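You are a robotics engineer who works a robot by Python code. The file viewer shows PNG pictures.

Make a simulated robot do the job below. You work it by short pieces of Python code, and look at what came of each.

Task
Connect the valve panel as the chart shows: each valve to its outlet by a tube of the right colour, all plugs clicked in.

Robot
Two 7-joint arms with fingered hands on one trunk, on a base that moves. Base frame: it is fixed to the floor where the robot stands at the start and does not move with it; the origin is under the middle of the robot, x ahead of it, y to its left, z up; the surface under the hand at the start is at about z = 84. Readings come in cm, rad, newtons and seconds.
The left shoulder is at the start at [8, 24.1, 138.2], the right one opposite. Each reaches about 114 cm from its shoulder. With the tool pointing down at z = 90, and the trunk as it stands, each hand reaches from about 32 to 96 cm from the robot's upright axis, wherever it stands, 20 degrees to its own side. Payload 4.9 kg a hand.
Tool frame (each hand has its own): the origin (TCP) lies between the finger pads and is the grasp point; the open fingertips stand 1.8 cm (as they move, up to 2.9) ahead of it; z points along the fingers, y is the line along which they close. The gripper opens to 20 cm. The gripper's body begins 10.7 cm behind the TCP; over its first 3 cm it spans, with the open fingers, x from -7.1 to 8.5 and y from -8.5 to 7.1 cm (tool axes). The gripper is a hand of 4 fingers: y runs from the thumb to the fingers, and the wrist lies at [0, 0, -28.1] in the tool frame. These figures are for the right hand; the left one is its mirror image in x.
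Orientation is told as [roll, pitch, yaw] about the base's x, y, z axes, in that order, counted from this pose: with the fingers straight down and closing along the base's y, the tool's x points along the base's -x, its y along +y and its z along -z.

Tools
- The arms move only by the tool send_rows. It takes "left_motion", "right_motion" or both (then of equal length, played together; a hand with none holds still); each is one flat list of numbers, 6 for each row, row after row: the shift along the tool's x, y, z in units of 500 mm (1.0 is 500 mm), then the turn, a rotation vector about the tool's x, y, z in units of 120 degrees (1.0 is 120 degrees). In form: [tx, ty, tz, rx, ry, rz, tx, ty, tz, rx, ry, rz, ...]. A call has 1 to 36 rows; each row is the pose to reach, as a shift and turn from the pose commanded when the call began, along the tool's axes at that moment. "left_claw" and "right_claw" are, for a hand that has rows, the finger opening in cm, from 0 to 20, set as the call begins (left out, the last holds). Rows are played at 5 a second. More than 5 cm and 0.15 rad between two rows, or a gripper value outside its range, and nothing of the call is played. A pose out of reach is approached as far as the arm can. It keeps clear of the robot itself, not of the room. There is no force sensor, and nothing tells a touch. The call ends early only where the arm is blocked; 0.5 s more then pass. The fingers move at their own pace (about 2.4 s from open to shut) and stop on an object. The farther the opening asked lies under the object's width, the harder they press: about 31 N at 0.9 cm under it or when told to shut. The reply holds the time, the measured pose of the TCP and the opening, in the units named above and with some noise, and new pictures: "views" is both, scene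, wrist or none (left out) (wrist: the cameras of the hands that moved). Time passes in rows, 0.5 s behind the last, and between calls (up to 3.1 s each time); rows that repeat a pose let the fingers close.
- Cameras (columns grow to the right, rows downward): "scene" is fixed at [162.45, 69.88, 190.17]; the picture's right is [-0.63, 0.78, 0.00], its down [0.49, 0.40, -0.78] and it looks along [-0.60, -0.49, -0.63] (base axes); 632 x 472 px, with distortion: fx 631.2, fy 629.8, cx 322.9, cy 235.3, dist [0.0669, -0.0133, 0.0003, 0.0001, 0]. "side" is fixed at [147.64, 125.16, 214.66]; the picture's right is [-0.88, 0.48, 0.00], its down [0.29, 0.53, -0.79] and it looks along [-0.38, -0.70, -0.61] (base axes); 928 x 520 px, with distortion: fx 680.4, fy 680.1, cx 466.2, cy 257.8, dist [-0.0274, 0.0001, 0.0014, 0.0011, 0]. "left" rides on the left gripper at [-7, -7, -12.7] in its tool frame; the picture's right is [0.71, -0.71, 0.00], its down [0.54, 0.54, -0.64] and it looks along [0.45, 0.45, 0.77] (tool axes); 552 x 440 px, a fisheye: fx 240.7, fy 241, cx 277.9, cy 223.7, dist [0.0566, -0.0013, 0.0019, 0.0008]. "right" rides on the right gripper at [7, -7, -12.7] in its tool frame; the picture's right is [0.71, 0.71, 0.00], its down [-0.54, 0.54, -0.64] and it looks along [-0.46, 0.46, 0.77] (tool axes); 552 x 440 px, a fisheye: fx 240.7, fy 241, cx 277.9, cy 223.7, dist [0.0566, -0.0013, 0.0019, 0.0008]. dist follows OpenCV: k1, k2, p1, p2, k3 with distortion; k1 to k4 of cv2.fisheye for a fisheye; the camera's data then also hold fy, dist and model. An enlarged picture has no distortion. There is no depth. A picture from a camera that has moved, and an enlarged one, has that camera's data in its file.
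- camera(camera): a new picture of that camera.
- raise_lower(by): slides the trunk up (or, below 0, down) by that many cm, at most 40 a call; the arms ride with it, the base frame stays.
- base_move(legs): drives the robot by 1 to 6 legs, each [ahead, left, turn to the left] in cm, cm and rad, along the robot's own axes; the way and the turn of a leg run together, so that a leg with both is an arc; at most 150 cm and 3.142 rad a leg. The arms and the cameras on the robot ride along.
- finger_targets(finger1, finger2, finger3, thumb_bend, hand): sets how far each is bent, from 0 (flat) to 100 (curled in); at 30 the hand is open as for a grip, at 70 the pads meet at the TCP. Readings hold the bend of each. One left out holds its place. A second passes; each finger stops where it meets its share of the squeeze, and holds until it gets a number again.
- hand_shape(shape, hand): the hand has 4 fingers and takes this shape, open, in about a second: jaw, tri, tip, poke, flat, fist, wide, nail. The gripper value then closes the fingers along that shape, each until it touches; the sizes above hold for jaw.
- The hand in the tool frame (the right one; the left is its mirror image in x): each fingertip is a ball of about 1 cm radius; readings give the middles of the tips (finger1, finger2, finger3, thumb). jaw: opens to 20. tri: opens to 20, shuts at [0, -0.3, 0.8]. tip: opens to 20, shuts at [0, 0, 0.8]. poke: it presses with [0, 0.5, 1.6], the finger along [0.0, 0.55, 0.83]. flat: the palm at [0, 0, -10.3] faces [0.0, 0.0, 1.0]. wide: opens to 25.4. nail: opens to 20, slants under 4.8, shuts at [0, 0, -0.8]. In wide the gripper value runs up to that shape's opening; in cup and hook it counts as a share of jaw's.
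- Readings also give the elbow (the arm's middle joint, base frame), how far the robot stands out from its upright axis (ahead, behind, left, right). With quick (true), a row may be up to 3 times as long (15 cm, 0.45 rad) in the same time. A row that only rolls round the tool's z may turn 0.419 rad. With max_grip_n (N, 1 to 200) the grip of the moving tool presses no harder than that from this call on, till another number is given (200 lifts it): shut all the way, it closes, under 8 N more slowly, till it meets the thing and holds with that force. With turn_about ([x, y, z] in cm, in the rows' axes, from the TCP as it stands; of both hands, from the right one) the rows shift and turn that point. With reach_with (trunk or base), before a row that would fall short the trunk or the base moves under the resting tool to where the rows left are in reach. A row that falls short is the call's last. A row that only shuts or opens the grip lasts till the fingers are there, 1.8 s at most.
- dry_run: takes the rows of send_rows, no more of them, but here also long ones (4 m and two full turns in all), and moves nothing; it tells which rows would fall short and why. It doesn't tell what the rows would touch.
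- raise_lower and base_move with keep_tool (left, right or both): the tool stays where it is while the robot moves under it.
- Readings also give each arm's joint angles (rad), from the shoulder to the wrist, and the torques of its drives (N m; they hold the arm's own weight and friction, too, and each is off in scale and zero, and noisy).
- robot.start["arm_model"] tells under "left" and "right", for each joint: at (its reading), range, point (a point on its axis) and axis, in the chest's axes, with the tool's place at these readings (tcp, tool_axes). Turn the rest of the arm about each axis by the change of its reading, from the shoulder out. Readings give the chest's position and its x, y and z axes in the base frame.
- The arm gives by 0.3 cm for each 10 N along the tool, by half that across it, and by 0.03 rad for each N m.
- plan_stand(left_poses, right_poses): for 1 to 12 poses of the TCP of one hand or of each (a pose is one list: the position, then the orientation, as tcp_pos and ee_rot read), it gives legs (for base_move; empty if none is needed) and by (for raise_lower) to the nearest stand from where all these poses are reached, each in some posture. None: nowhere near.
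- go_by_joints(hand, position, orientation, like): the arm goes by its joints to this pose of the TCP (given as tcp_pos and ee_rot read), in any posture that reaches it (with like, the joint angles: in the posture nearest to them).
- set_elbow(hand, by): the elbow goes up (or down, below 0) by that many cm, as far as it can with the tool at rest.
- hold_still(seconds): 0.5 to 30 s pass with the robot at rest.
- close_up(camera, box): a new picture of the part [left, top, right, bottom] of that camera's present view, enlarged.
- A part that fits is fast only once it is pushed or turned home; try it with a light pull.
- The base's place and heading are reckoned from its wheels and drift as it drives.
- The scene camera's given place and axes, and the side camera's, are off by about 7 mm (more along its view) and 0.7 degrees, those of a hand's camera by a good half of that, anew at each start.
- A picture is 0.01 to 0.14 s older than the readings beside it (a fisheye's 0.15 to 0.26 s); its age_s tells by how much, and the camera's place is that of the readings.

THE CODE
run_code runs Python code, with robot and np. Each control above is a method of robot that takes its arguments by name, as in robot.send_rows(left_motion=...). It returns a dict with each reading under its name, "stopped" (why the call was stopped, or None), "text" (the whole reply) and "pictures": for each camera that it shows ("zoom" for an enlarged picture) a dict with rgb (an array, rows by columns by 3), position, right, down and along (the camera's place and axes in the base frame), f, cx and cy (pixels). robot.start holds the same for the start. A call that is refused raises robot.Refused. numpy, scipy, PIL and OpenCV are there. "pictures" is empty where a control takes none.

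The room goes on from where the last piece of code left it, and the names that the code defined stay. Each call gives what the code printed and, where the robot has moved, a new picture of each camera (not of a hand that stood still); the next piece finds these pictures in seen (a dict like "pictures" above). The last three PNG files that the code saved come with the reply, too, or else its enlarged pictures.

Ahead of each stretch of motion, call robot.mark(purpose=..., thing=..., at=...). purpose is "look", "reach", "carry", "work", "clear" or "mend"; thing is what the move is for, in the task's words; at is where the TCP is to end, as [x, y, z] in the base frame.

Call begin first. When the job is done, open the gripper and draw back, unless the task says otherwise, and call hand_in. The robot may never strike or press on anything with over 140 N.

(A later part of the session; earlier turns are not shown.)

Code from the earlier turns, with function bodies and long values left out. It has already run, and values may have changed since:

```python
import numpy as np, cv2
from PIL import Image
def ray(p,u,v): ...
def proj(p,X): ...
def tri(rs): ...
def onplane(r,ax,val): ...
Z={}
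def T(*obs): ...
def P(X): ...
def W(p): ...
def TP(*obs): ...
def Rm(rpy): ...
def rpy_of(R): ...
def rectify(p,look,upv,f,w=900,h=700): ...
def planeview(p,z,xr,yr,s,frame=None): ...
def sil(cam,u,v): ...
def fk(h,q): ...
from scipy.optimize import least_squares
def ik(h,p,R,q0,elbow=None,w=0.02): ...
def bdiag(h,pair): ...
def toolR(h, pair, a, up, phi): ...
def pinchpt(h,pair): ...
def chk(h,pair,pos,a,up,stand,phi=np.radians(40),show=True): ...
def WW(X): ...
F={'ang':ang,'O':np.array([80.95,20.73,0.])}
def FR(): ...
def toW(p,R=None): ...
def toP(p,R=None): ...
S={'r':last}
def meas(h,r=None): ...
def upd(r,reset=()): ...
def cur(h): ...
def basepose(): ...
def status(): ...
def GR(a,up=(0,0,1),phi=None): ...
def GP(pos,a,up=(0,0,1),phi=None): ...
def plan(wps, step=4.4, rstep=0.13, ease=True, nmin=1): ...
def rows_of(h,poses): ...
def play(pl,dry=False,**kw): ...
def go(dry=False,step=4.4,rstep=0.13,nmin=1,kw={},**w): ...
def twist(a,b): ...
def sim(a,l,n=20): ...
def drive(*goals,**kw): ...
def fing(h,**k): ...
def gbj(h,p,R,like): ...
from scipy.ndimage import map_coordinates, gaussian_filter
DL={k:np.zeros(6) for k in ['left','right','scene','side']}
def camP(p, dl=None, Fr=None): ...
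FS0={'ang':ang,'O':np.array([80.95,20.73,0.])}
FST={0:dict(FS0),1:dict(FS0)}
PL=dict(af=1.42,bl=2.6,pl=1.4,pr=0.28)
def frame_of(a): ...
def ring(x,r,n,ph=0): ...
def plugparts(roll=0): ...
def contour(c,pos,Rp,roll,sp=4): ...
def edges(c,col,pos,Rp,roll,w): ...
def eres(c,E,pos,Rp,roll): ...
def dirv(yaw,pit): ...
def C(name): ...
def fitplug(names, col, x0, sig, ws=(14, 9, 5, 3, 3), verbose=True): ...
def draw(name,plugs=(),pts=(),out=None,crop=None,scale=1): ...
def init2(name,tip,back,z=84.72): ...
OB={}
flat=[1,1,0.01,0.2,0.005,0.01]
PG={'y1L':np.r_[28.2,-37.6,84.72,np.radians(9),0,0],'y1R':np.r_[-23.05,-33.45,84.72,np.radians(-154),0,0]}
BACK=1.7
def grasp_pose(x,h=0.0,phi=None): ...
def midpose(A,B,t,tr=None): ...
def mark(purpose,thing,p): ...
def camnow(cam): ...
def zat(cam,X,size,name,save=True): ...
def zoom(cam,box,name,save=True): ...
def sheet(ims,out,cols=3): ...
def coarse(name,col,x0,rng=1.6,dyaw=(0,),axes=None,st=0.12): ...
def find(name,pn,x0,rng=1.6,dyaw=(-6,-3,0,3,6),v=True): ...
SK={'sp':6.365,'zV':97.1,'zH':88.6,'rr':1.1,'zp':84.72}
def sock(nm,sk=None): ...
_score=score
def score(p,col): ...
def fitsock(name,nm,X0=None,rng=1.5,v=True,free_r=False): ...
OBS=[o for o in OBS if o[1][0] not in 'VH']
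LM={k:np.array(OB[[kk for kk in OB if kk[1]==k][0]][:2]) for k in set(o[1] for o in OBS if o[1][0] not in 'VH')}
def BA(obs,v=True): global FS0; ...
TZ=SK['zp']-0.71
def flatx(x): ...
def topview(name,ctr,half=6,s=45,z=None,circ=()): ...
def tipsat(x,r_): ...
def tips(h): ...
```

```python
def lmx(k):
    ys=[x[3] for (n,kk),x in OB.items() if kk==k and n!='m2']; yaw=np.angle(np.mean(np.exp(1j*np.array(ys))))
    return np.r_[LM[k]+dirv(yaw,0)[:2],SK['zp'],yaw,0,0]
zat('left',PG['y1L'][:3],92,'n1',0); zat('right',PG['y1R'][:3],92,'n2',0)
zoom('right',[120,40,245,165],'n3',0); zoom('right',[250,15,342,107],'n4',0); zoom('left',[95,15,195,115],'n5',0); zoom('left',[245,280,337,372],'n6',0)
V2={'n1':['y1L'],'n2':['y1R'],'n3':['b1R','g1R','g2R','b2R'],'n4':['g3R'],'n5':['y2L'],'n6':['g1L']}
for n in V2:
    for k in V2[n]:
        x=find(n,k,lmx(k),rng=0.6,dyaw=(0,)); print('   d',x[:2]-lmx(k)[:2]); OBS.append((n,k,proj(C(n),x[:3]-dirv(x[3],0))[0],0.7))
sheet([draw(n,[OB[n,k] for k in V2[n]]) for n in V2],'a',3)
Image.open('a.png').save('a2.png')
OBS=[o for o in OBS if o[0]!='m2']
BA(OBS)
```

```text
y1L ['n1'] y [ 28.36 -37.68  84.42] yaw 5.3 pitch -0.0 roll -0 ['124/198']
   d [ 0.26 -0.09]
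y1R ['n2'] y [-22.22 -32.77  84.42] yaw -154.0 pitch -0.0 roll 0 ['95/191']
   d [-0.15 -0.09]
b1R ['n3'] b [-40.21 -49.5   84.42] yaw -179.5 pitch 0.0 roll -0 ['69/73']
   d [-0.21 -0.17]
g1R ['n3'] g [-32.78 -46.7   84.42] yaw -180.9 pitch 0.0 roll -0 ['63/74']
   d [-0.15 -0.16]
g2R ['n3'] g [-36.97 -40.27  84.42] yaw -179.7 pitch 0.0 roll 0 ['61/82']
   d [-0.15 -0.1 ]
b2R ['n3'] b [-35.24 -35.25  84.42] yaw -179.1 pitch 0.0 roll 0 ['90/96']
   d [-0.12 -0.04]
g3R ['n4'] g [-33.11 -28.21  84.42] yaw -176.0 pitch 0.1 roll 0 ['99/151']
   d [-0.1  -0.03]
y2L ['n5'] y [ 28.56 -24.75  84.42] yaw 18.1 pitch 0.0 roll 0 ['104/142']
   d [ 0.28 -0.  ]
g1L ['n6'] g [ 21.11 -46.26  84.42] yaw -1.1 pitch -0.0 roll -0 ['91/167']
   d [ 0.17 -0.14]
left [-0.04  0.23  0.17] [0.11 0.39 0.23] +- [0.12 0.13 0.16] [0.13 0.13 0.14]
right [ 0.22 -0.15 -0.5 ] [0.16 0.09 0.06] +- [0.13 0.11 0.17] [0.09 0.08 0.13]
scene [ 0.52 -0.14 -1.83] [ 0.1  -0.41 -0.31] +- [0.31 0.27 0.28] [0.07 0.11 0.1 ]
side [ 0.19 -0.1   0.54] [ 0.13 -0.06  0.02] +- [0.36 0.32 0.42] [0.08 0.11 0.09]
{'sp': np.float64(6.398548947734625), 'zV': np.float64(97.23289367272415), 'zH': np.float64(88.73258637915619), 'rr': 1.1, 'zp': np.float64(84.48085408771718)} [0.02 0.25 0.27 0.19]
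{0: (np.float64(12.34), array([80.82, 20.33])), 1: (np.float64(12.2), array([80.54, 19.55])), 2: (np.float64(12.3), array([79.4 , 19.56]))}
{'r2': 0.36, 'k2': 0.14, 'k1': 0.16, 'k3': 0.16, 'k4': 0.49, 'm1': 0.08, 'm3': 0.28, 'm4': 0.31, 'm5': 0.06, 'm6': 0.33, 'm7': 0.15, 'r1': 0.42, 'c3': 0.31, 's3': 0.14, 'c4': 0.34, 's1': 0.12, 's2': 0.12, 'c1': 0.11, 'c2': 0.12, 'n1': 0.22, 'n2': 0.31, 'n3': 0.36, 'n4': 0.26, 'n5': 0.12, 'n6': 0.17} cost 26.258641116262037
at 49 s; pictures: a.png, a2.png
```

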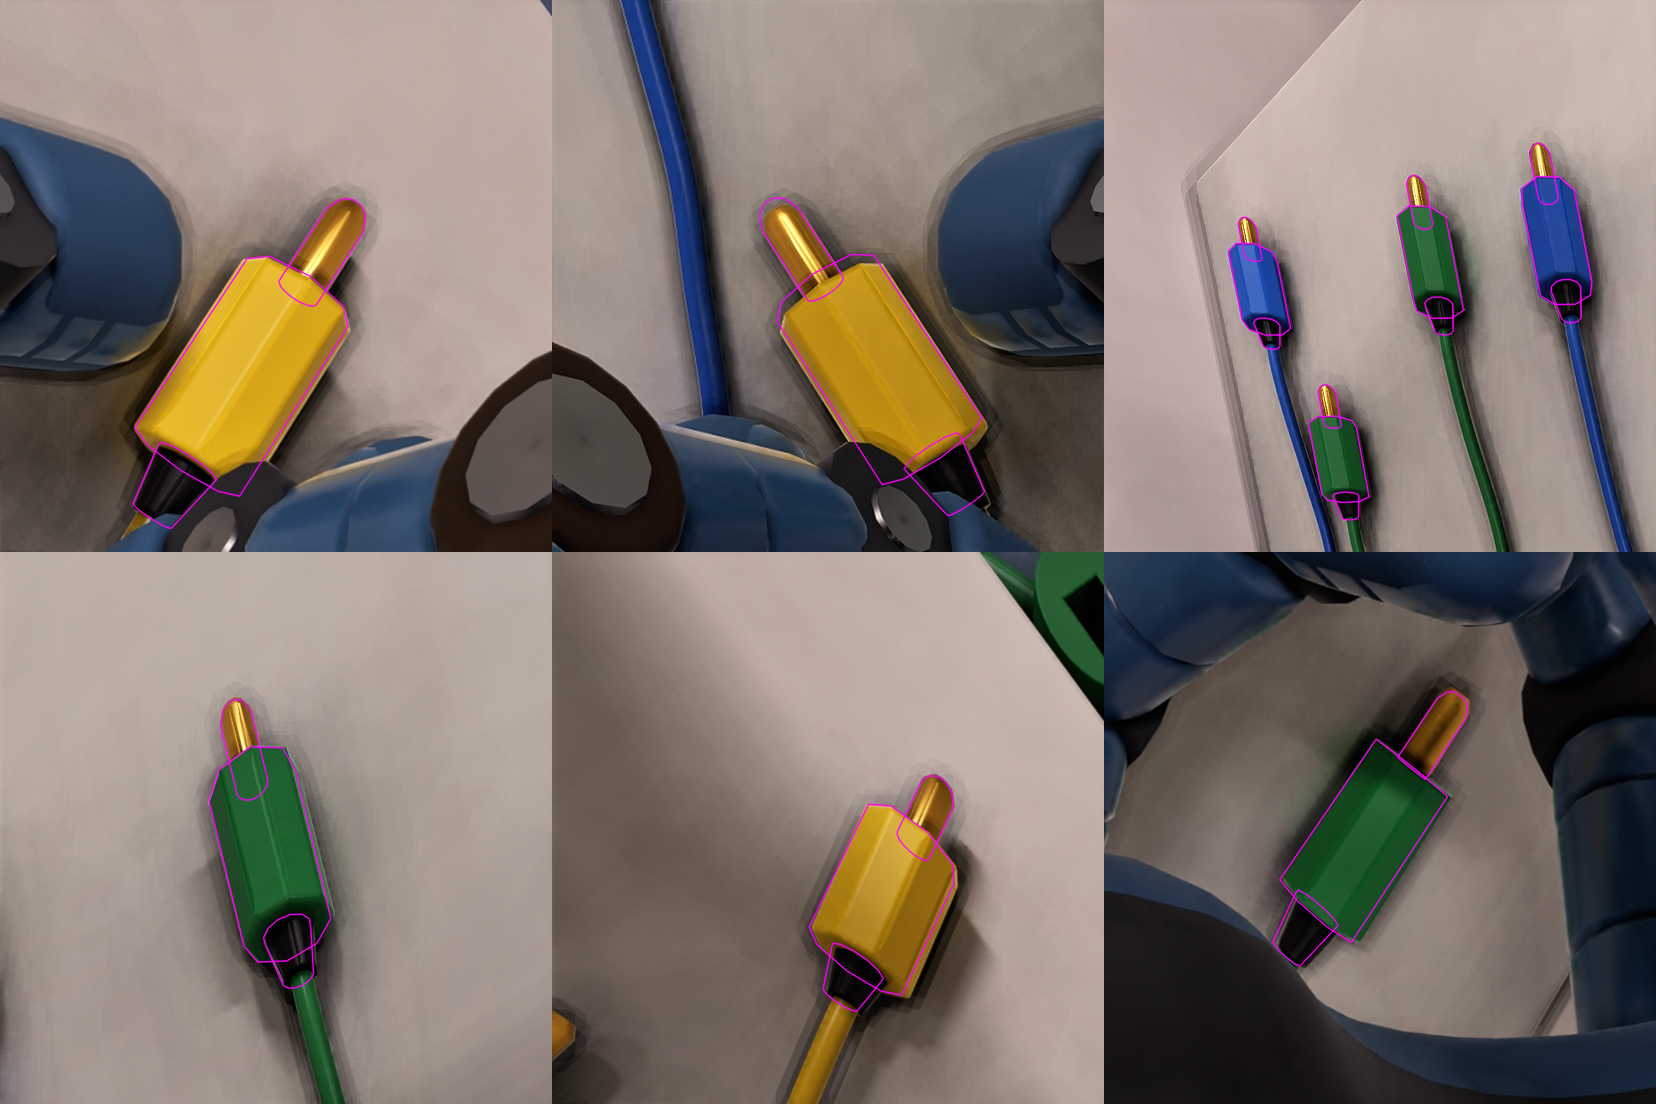

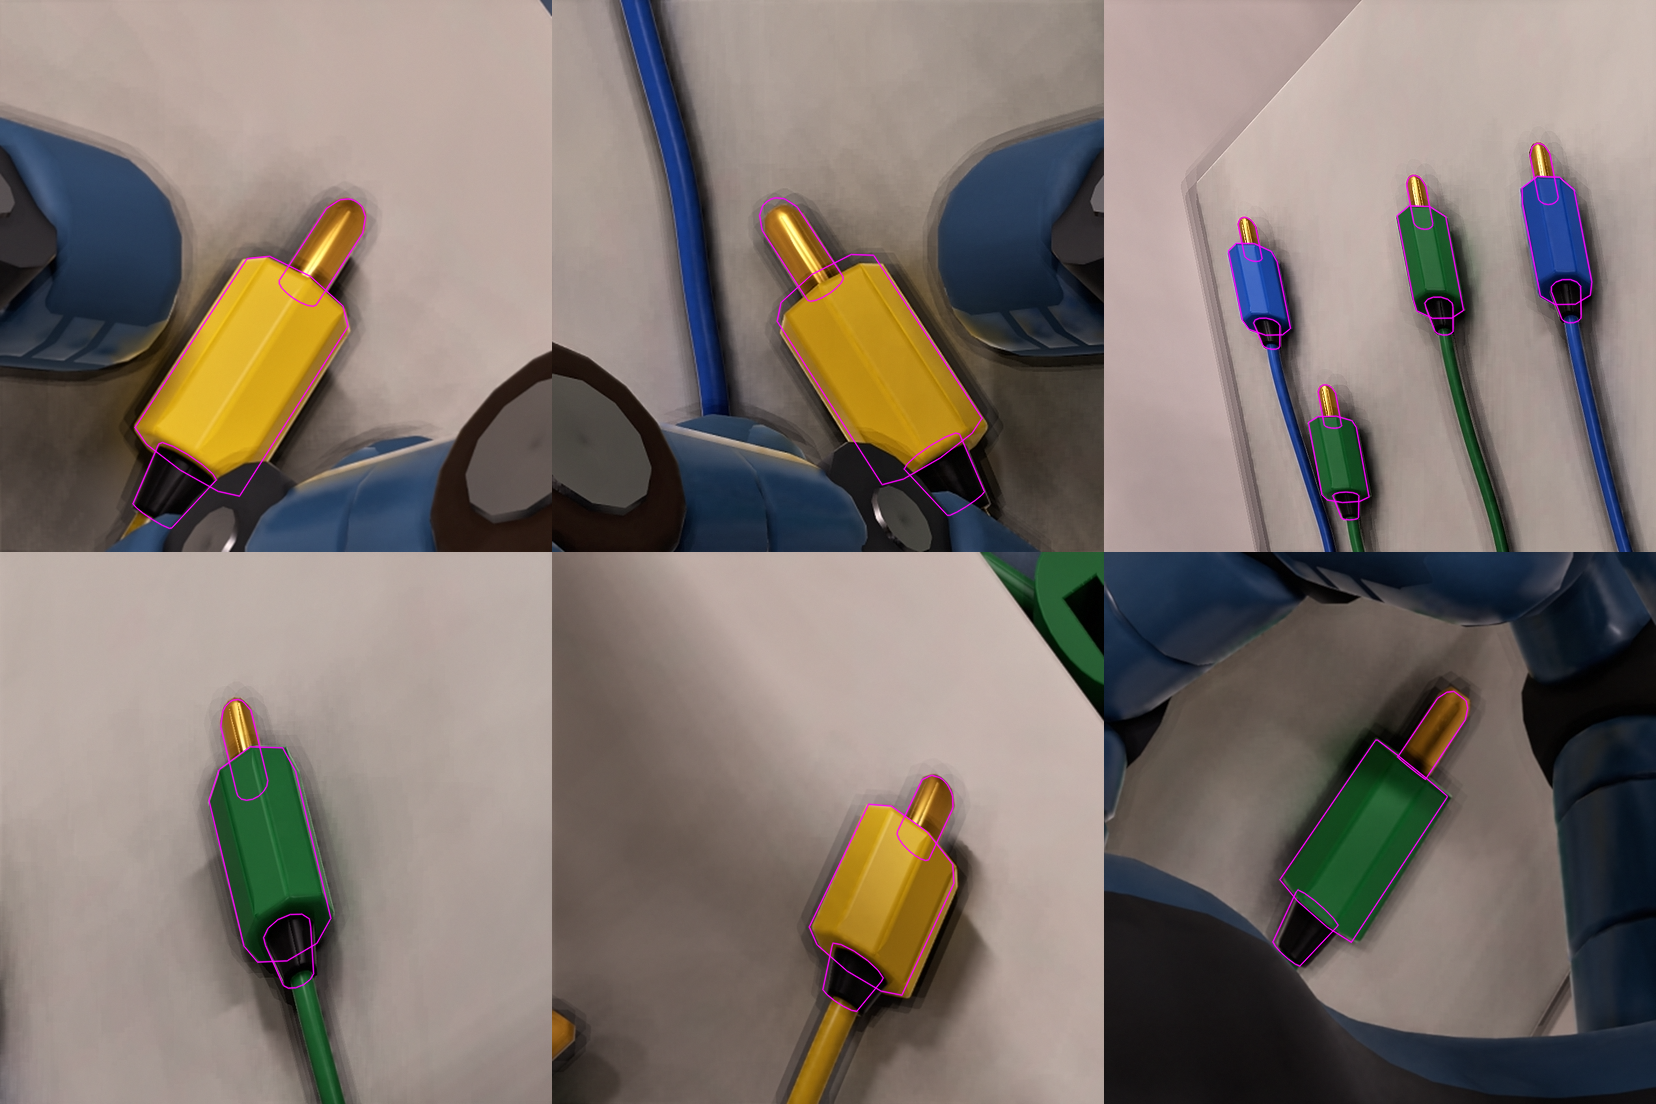

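```python
F.update(ang=FST[2]['ang'],O=FST[2]['O'].copy()); FST[2]=F
PL['af']=1.5
items=[(n,k) for n in ['n1','n2','n3','n4','n5','n6','m1','m4','m3'] for (m,k) in OB if m==n]
xs={}
for n,k in items: xs[n,k]=fitplug([n],k[0],lmx(k),flat,ws=(9,6,4),verbose=False)
for it in range(2):
    Es={i:edges(C(i[0]),i[1][0],xs[i][:3],frame_of(dirv(xs[i][3],0)),0,4)[0] for i in items}; cs={i:C(i[0]) for i in items}
    def f(y):
        PL.update(af=y[0],bl=y[1],pl=y[2],pr=y[3]); return np.concatenate([eres(cs[i],Es[i],np.r_[y[4+3*j:6+3*j],SK['zp']],frame_of(dirv(y[6+3*j],0)),0) for j,i in enumerate(items)])
    s=least_squares(f,np.r_[PL['af'],PL['bl'],PL['pl'],PL['pr'],np.concatenate([xs[i][[0,1,3]] for i in items])],loss='cauchy',f_scale=1.0,max_nfev=15); f(s.x)
    for j,i in enumerate(items): xs[i][[0,1,3]]=s.x[4+3*j:7+3*j]
    print(PL,(np.abs(s.fun)<1.2).mean())
for k,n in [('y1L','n1'),('y1R','n2')]: PG[k]=xs[n,k]; print(PG[k],np.degrees(PG[k][3]))
print('table',SK['zp']-PL['af']/2)
```

```text
{'af': np.float64(1.4838132569276943), 'bl': np.float64(2.5714194147877056), 'pl': np.float64(1.4382826728622295), 'pr': np.float64(0.2719144847787712)} 0.8373531230674088
{'af': np.float64(1.47208972606568), 'bl': np.float64(2.5639494376882364), 'pl': np.float64(1.4456145415700032), 'pr': np.float64(0.2706692426331328)} 0.8914919852034525
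[ 28.18 -37.6   84.48   0.1    0.     0.  ] 5.749882134150956
[-21.99 -32.65  84.48  -2.69   0.    -0.  ] -154.2936765488255
table 83.74480922468433
at 49 s; pictures: none, as the robot has not moved
```

```python
TZ=83.75
def rep():
    for h in ['left','right']:
        p,R=toP(*meas(h)); pc,_=cur(h); t=tips(h)
        print(h,'err',p-pc,'tips z',t[[0,2],2],np.array(S['r'][h+'_fingertips'])[[0,2]].ravel(),'tq',np.array(S['r'][h+'_joint torques']))
for hh in [0.15,-0.05]:
    go(left=[grasp_pose(PG['y1L'],hh)],right=[grasp_pose(PG['y1R'],hh)],nmin=2); print(hh); rep()
```

```text
0.15
left err [-0.18 -0.08 -0.  ] tips z [85.25 85.14] [-2.42 -0.34  0.64  2.39 -0.26  0.71] tq [ 1.39 30.99  6.54  1.94 -0.34  0.04  0.1 ]
right err [-0.14  0.07  0.14] tips z [85.22 85.17] [ 2.48 -0.12  0.66 -2.41 -0.08  0.69] tq [-1.69 25.   10.02  5.35 -0.28  0.12  0.  ]
-0.05
left err [-0.05 -0.17  0.3 ] tips z [85.26 85.18] [-2.47 -0.23  0.66  2.23 -0.22  0.76] tq [ 1.39 27.39  6.74  2.18  0.85  0.59  0.3 ]
right err [0.01 0.09 0.41] tips z [85.19 85.28] [ 2.47 -0.2   0.86 -2.41 -0.22  0.78] tq [-0.65 24.5   8.46  3.09 -0.37 -0.05  0.12]
at 51 s; pictures: scene, side
```

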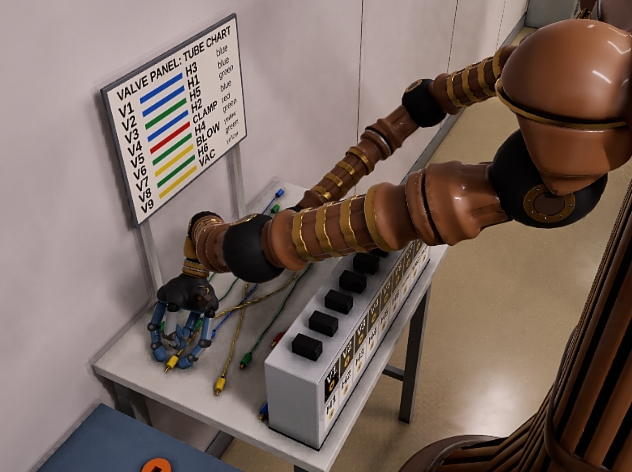

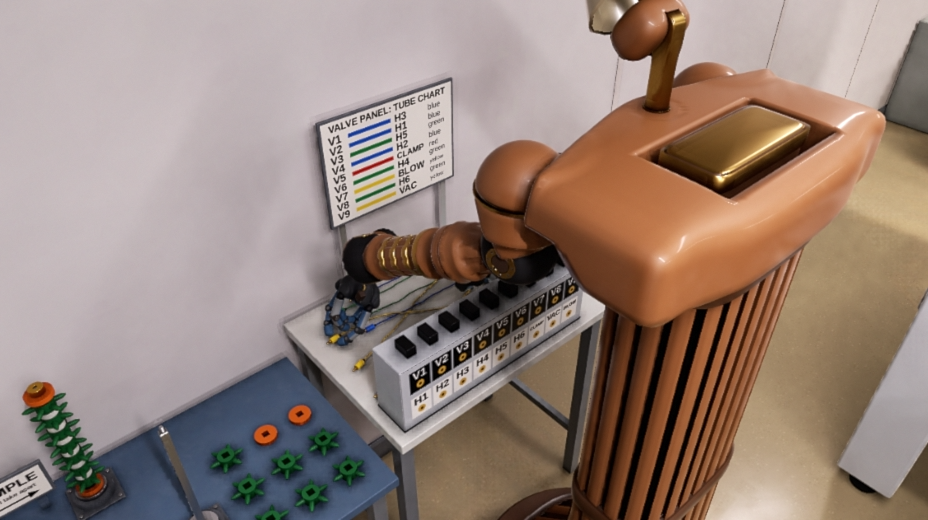

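```python
TIPZ=85.15
def grasp_pose(x,h=0.0,phi=None):
    a=dirv(x[3],0); p=np.array(x[:3])-a*BACK; p[2]=TIPZ+h; return GP(p,a,phi=phi)
go(left=[grasp_pose(PG['y1L'],0)],right=[grasp_pose(PG['y1R'],0)],nmin=1); rep()
fing('left',finger1=72,finger3=72); fing('right',finger1=72,finger3=72); rep(); status()
zat('left',PG['y1L'][:3],92,'p1',0); zat('right',PG['y1R'][:3],92,'p2',0)
sheet([draw('p1',[PG['y1L']]),draw('p2',[PG['y1R']])],'a')
```

```text
left err [ 0.02 -0.22  0.04] tips z [85.11 85.22] [-2.32  0.13  0.79  2.29 -0.06  0.81] tq [ 0.44 31.18  7.87  2.09 -0.2   0.11  0.19]
right err [-0.07 -0.04  0.15] tips z [85.21 85.34] [ 2.52  0.14  0.79 -2.47 -0.03  0.77] tq [-1.38 27.37 10.38  4.44 -0.93 -0.87  0.01]
left err [-0.03 -0.07 -0.08] tips z [85.14 85.16] [-1.94 -0.27  0.94  2.02 -0.22  0.88] tq [ 0.11 32.22  7.33  1.39 -0.12 -0.7   0.09]
right err [-0.08  0.18  0.34] tips z [85.29 85.34] [ 1.5  -0.06  1.12 -1.45  0.04  0.96] tq [-1.02 26.86  9.9   4.27 -0.77 -0.73  0.03]
t 53.8 base [-0.77 35.46] -90.2 chest z 150.28
left tcp [ 25.92 -37.9   85.66] err [-0.03 -0.07 -0.08] [-0.1  -0.18  0.01] elbow [ 29.08 -11.58 128.41] q [ 0.25  1.1  -1.9   0.9   0.93 -1.64 -0.57] bend [66.0, 100.0, 66.0, 86.0]
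right tcp [-20.06 -31.5   86.08] err [-0.08  0.18  0.34] [ 0.  -0.   0.2] elbow [-37.26  -7.52 124.65] q [ 0.45  1.   -1.96  1.46  0.5  -1.73 -0.72] bend [67.0, 100.0, 67.0, 86.0]
at 54 s; pictures: scene, right, side, a.png
```

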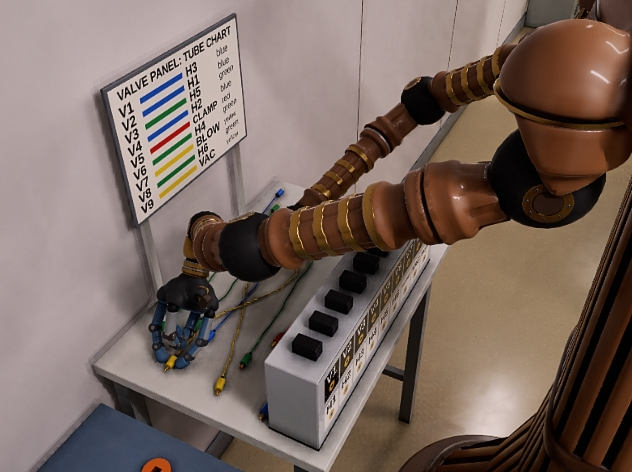

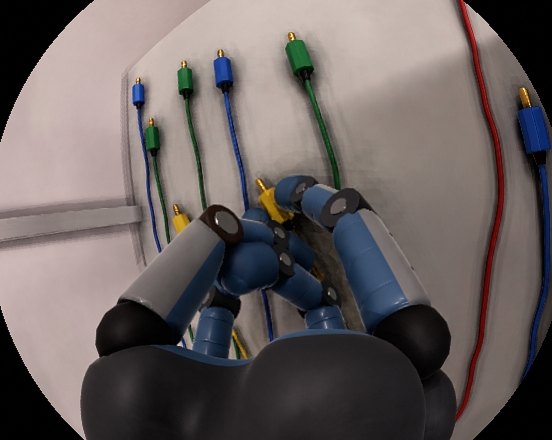

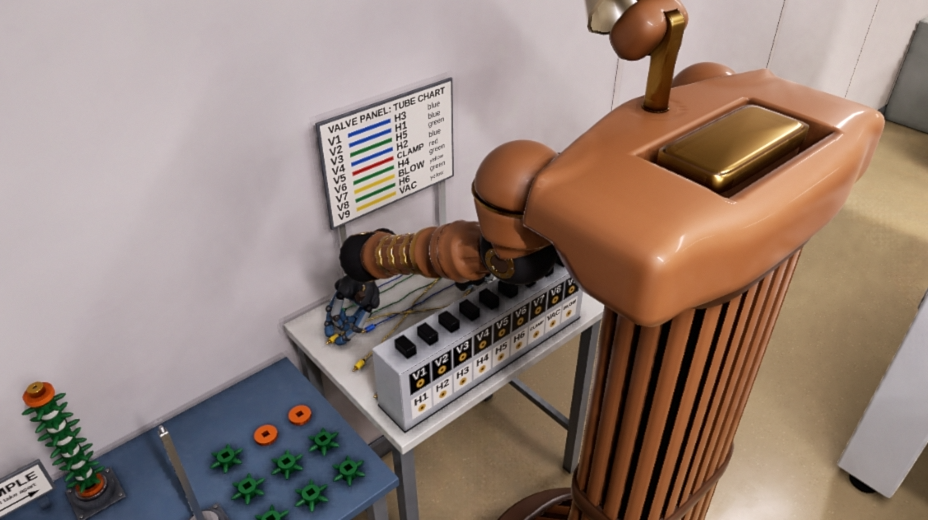

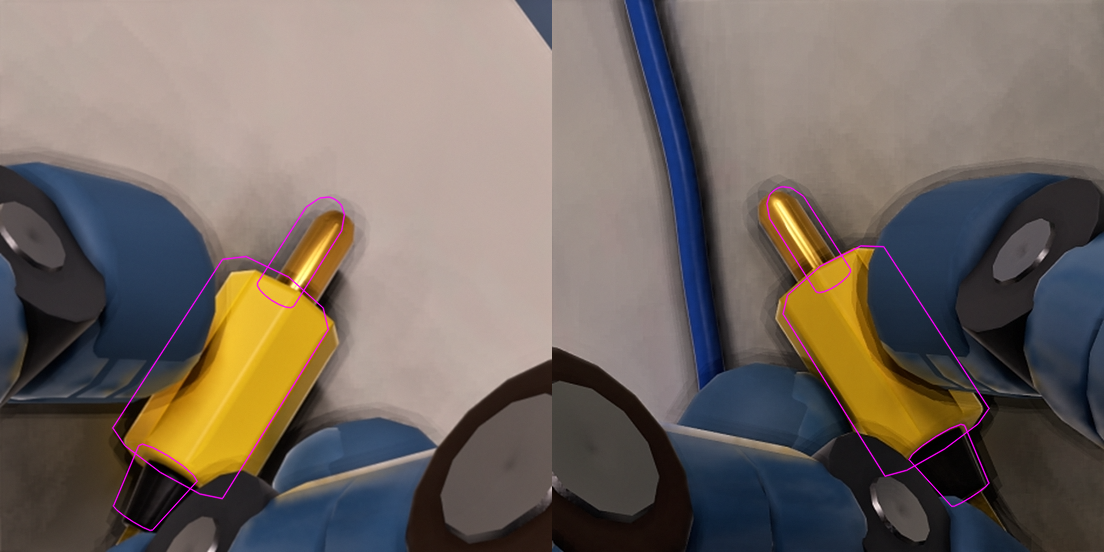

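```python
r=upd(robot.hold_still(seconds=0.5)); rep(); print(r['left_bend'],r['left_opening'],r['right_opening'],r['left_fingertips'],r['right_fingertips'])
zat('scene',PG['y1L'][:3],60,'a'); zat('side',PG['y1L'][:3],70,'b')
```

```text
left err [-0.03 -0.07 -0.08] tips z [85.14 85.16] [-1.94 -0.27  0.94  2.02 -0.22  0.88] tq [ 0.67 32.18  7.3   1.93 -0.08 -0.69  0.14]
right err [-0.07  0.18  0.35] tips z [85.3  85.28] [ 1.5  -0.06  1.12 -1.37  0.08  1.02] tq [-0.89 26.36  9.76  3.96 -0.78 -0.58  0.01]
[66.0, 100.0, 66.0, 87.0] 3.28 3.1 [[-1.94, -0.27, 0.94], [0.01, -2.32, -6.21], [2.02, -0.22, 0.88], [0.0, 2.11, -2.77]] [[1.5, -0.06, 1.12], [-0.03, -2.2, -6.12], [-1.37, 0.08, 1.02], [-0.08, 2.17, -2.68]]
at 54 s; pictures: scene, side, a.png, b.png
```

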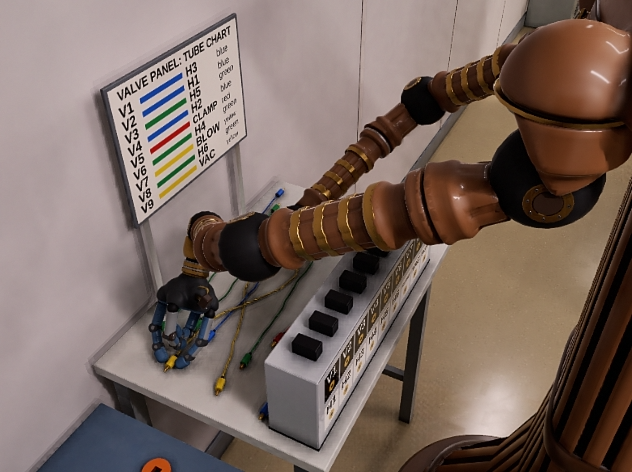

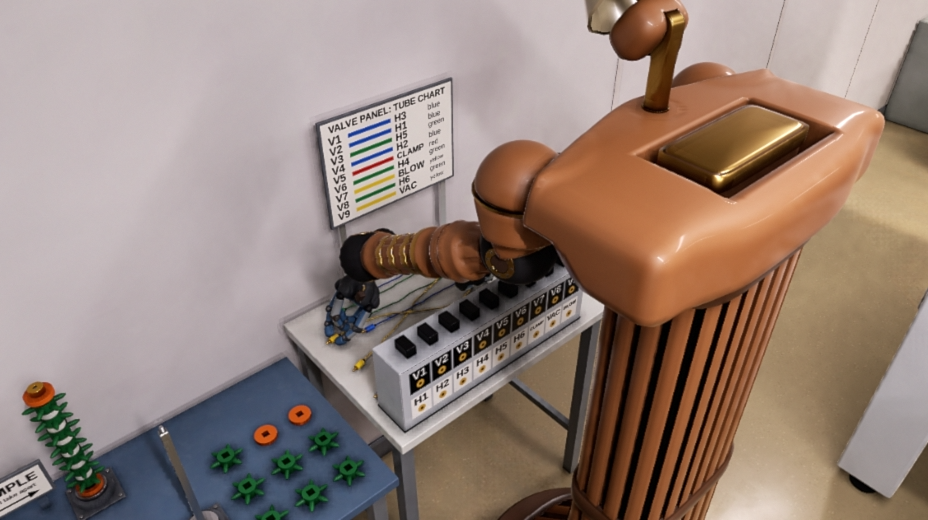

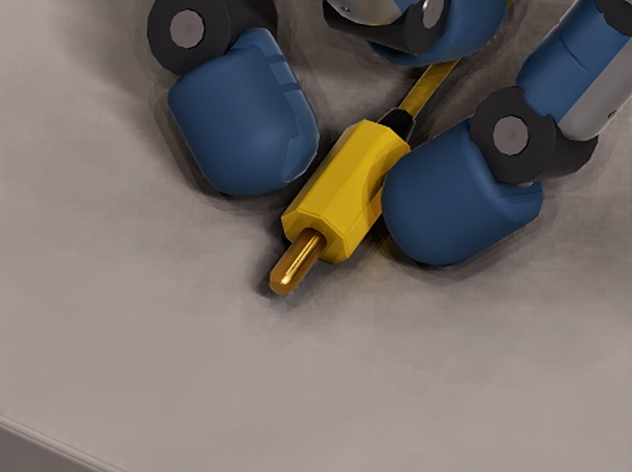

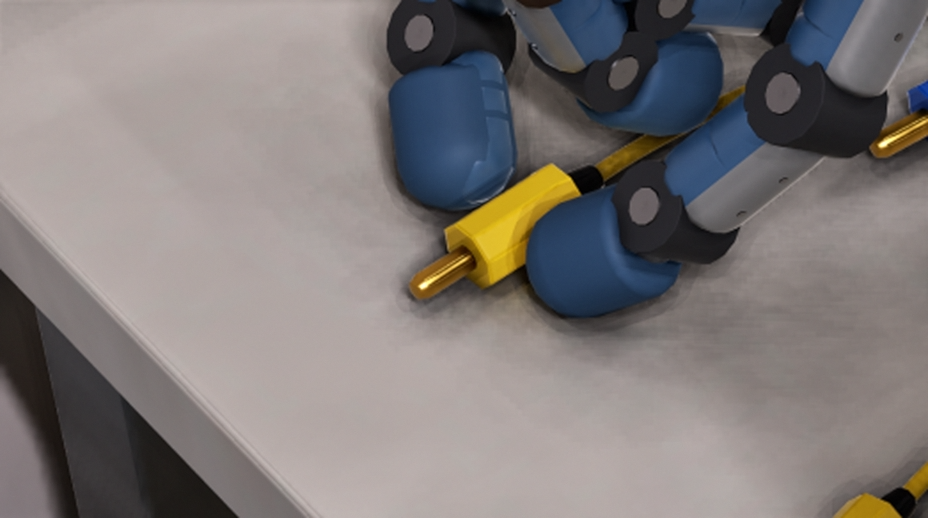

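```python
go(left=[grasp_pose(PG['y1L'],0.13)],nmin=1); rep()
fing('left',finger1=72,finger3=72); rep()
zat('left',PG['y1L'][:3],92,'p1',0); zat('right',PG['y1R'][:3],92,'p2',0); zat('scene',PG['y1L'][:3],60,'p3',0)
sheet([draw('p1',[PG['y1L']]),draw('p2',[PG['y1R']]),Z['p3']['rgb']],'a')
```

```text
left err [-0.13 -0.06 -0.08] tips z [85.25 85.23] [-2.05 -0.28  0.99  2.11 -0.21  0.94] tq [ 1.03 33.95  7.59  2.59 -0.36 -0.9   0.14]
right err [-0.08  0.17  0.35] tips z [85.3  85.28] [ 1.5  -0.06  1.12 -1.37  0.08  1.02] tq [-0.86 27.04  9.81  4.11 -0.8  -0.54  0.02]
left err [-0.11 -0.1   0.05] tips z [85.36 85.2 ] [-0.88  0.1   0.67  1.97 -0.11  1.08] tq [-0.02 32.7   6.9   1.64 -0.32 -0.32  0.05]
right err [-0.08  0.18  0.35] tips z [85.27 85.41] [ 1.43  0.07  1.04 -1.52 -0.09  0.99] tq [-0.61 26.72  9.87  4.49 -0.73 -0.64  0.  ]
at 56 s; pictures: scene, left, side, a.png
```

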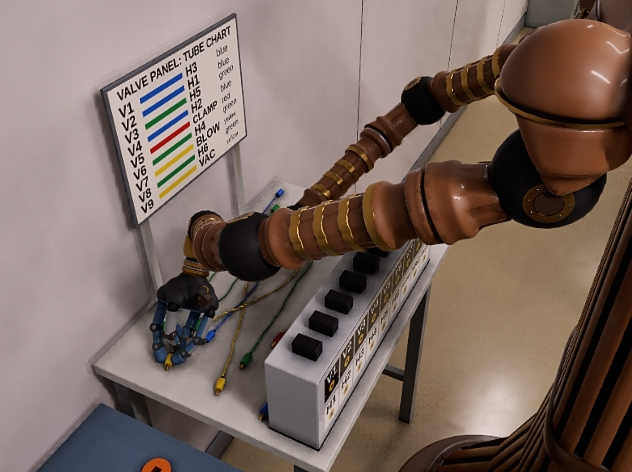

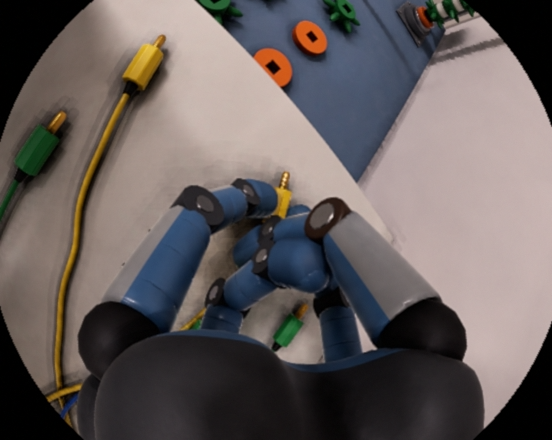

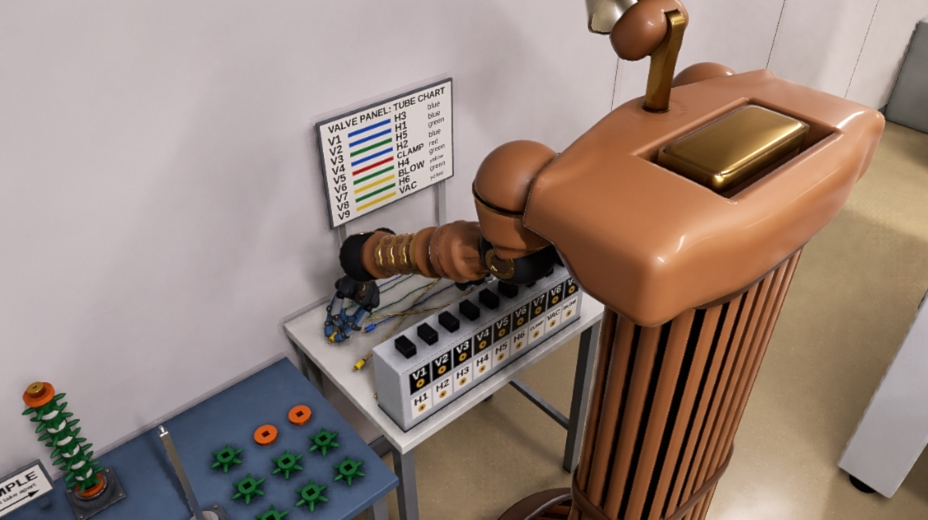

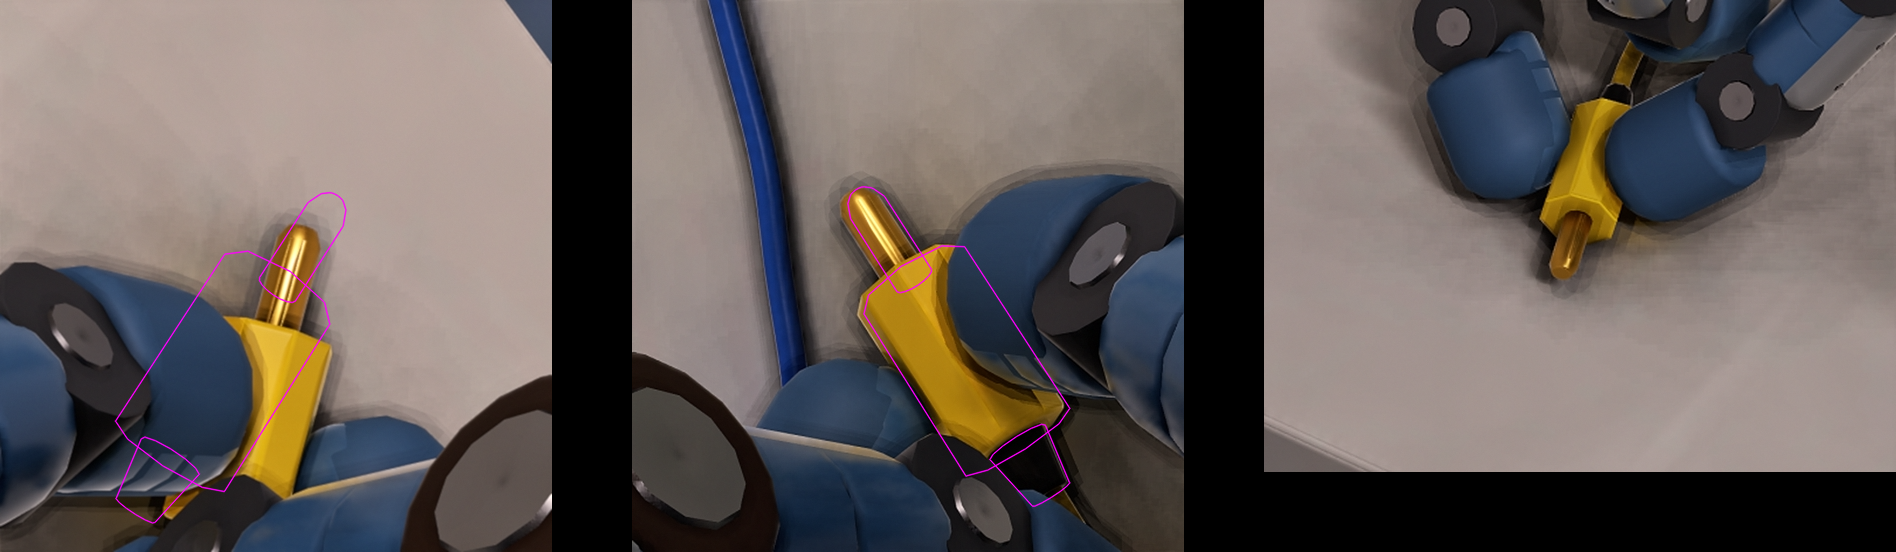

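```python
mark('mend','yellow tube for V7 to BLOW',grasp_pose(PG['y1L'],0.3)[0])
fing('left',finger1=63,finger3=63)
go(left=[grasp_pose(PG['y1L'],0.35)],right=[grasp_pose(PG['y1R'],1.5)],nmin=3); rep()
```

```text
left err [-0.05 -0.1  -0.  ] tips z [85.58 85.45] [-2.53  0.02  0.67  1.99 -0.26  1.09] tq [-0.38 35.51  8.18  2.12 -0.49 -1.35  0.11]
right err [-0.18  0.1   0.05] tips z [86.5  86.47] [ 1.49 -0.02  1.08 -1.52  0.12  0.99] tq [-1.84 27.21 10.76  4.73 -0.96 -0.93  0.  ]
at 59 s; pictures: scene, right, left, side
```

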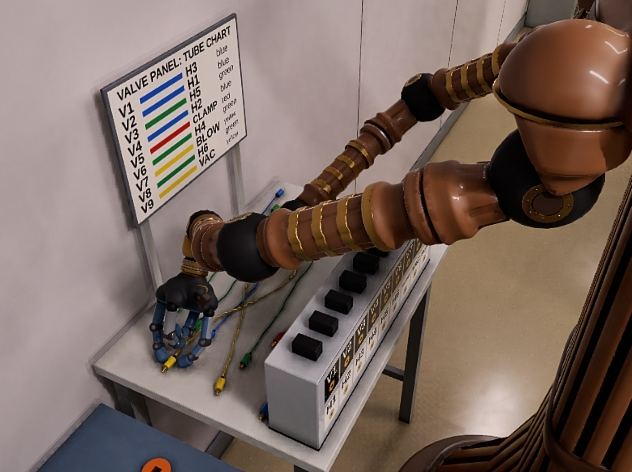

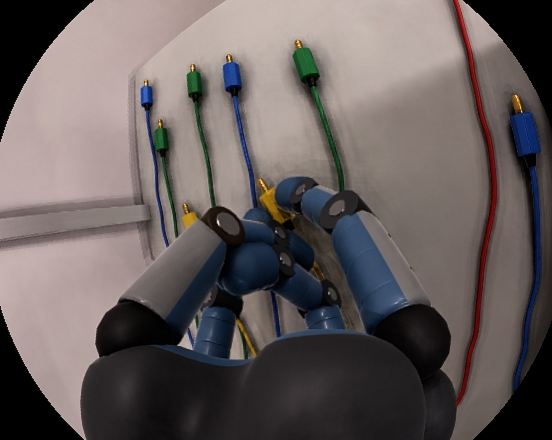

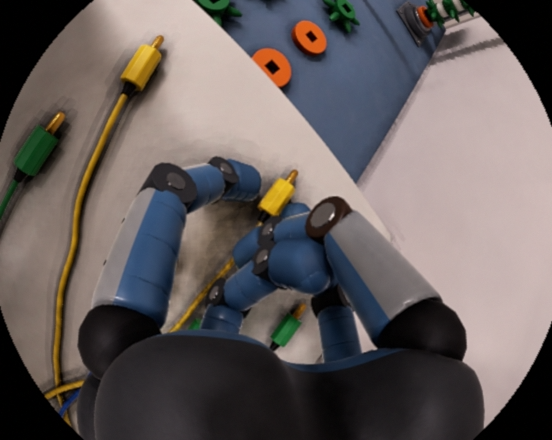

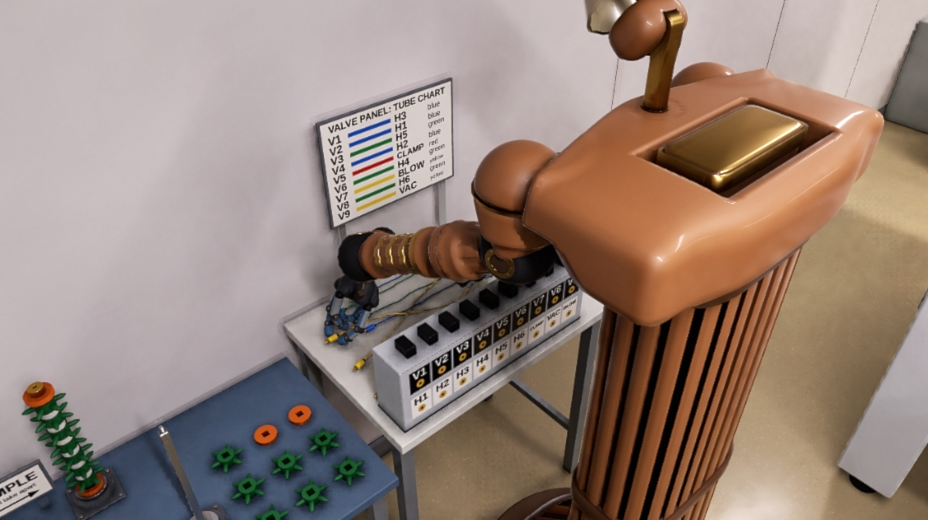

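```python
zat('left',PG['y1L'][:3],92,'p1',0); zat('right',PG['y1R'][:3]+[0,0,1.3],92,'p2',0); zat('scene',PG['y1L'][:3],60,'p3',0)
SK['zp']=84.7; PG['y1L'][2]=84.7
x=find('p1','y1L',PG['y1L'],rng=1.0,dyaw=range(-5,26,3)); 
sheet([draw('p1',[x]),Z['p2']['rgb'],Z['p3']['rgb']],'a')
```

```text
y1L ['p1'] y [ 28.4 -37.9  84.7] yaw 3.0 pitch -0.0 roll 0 ['151/200']
at 59 s; pictures: a.png
```

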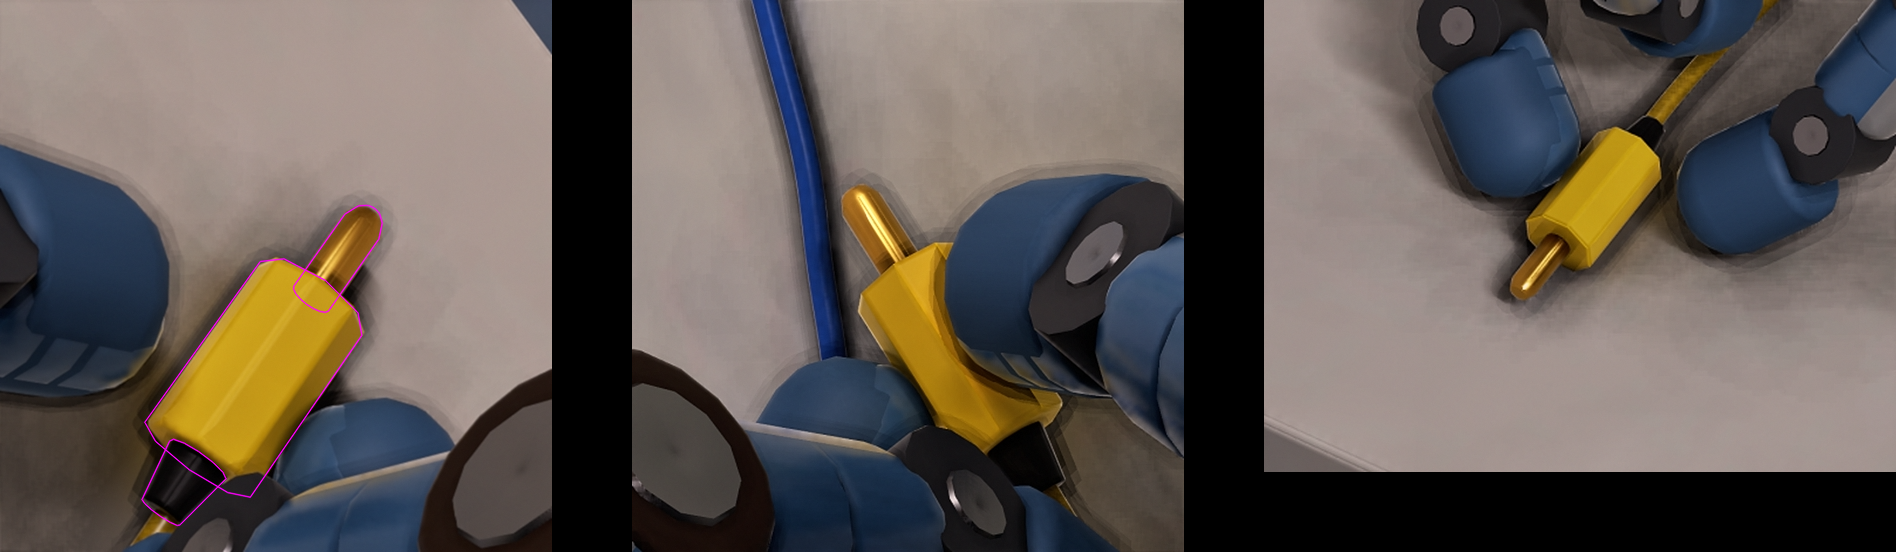

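```python
print(S['r']['left_bend'],S['r']['left_fingertips'])
r=fing('left',finger3=63); print(r['left_bend'],r['left_fingertips']); rep()
```

```text
[64.0, 100.0, 65.0, 87.0] [[-2.53, 0.02, 0.67], [-0.01, -2.32, -6.22], [1.99, -0.26, 1.09], [0.03, 2.13, -2.65]]
[63.0, 100.0, 63.0, 86.0] [[-2.7, 0.0, 0.84], [-0.01, -2.32, -6.22], [2.69, 0.02, 0.96], [0.03, 2.13, -2.76]]
left err [-0.07 -0.11 -0.  ] tips z [85.47 85.36] [-2.7   0.    0.84  2.69  0.02  0.96] tq [-0.22 35.18  8.24  1.58 -0.59 -1.33  0.23]
right err [-0.19  0.1   0.03] tips z [86.48 86.46] [ 1.49 -0.02  1.08 -1.52  0.12  0.99] tq [-1.39 27.69 10.91  4.88 -0.95 -0.94  0.04]
at 60 s; pictures: scene, side
```

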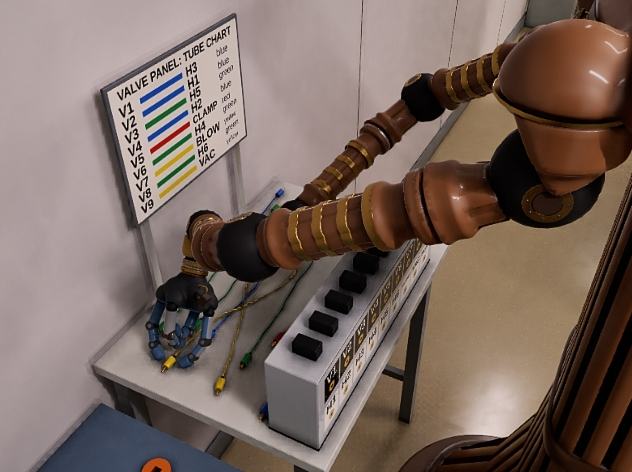

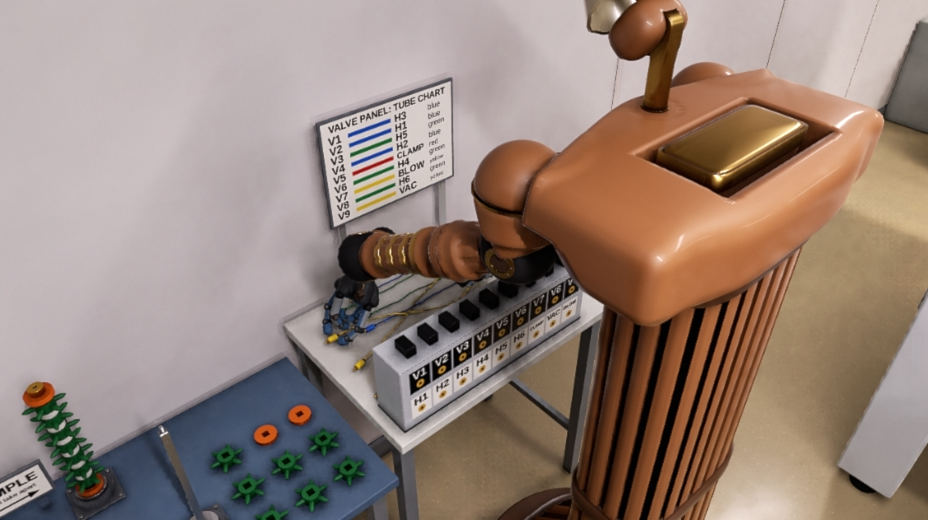

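```python
PG['y1L']=x.copy()
go(left=[grasp_pose(PG['y1L'],0.25)],nmin=1); rep()
r=fing('left',finger1=72,finger3=72); rep(); print(r['left_bend'])
zat('left',PG['y1L'][:3],92,'p1',0); zat('scene',PG['y1L'][:3],60,'p3',0)
sheet([draw('p1',[x]),Z['p3']['rgb']],'a')
```

```text
left err [-0.01  0.01 -0.11] tips z [85.26 85.15] [-2.7   0.    0.84  2.69  0.02  0.96] tq [-0.36 35.17  8.25  1.9  -0.53 -1.52  0.11]
right err [-0.18  0.09  0.03] tips z [86.48 86.46] [ 1.49 -0.02  1.08 -1.52  0.12  0.99] tq [-1.66 27.67 10.63  4.5  -0.98 -0.95  0.01]
left err [-0.18 -0.05 -0.08] tips z [85.22 85.25] [-1.45  0.02  0.91  1.35 -0.06  0.94] tq [ 0.45 34.02  7.65  1.58 -0.56 -1.07  0.12]
right err [-0.21  0.11  0.03] tips z [86.48 86.46] [ 1.49 -0.02  1.08 -1.52  0.12  0.99] tq [-1.59 27.2  10.97  4.38 -1.02 -0.89  0.02]
[67.0, 100.0, 67.0, 86.0]
at 62 s; pictures: scene, left, side, a.png
```

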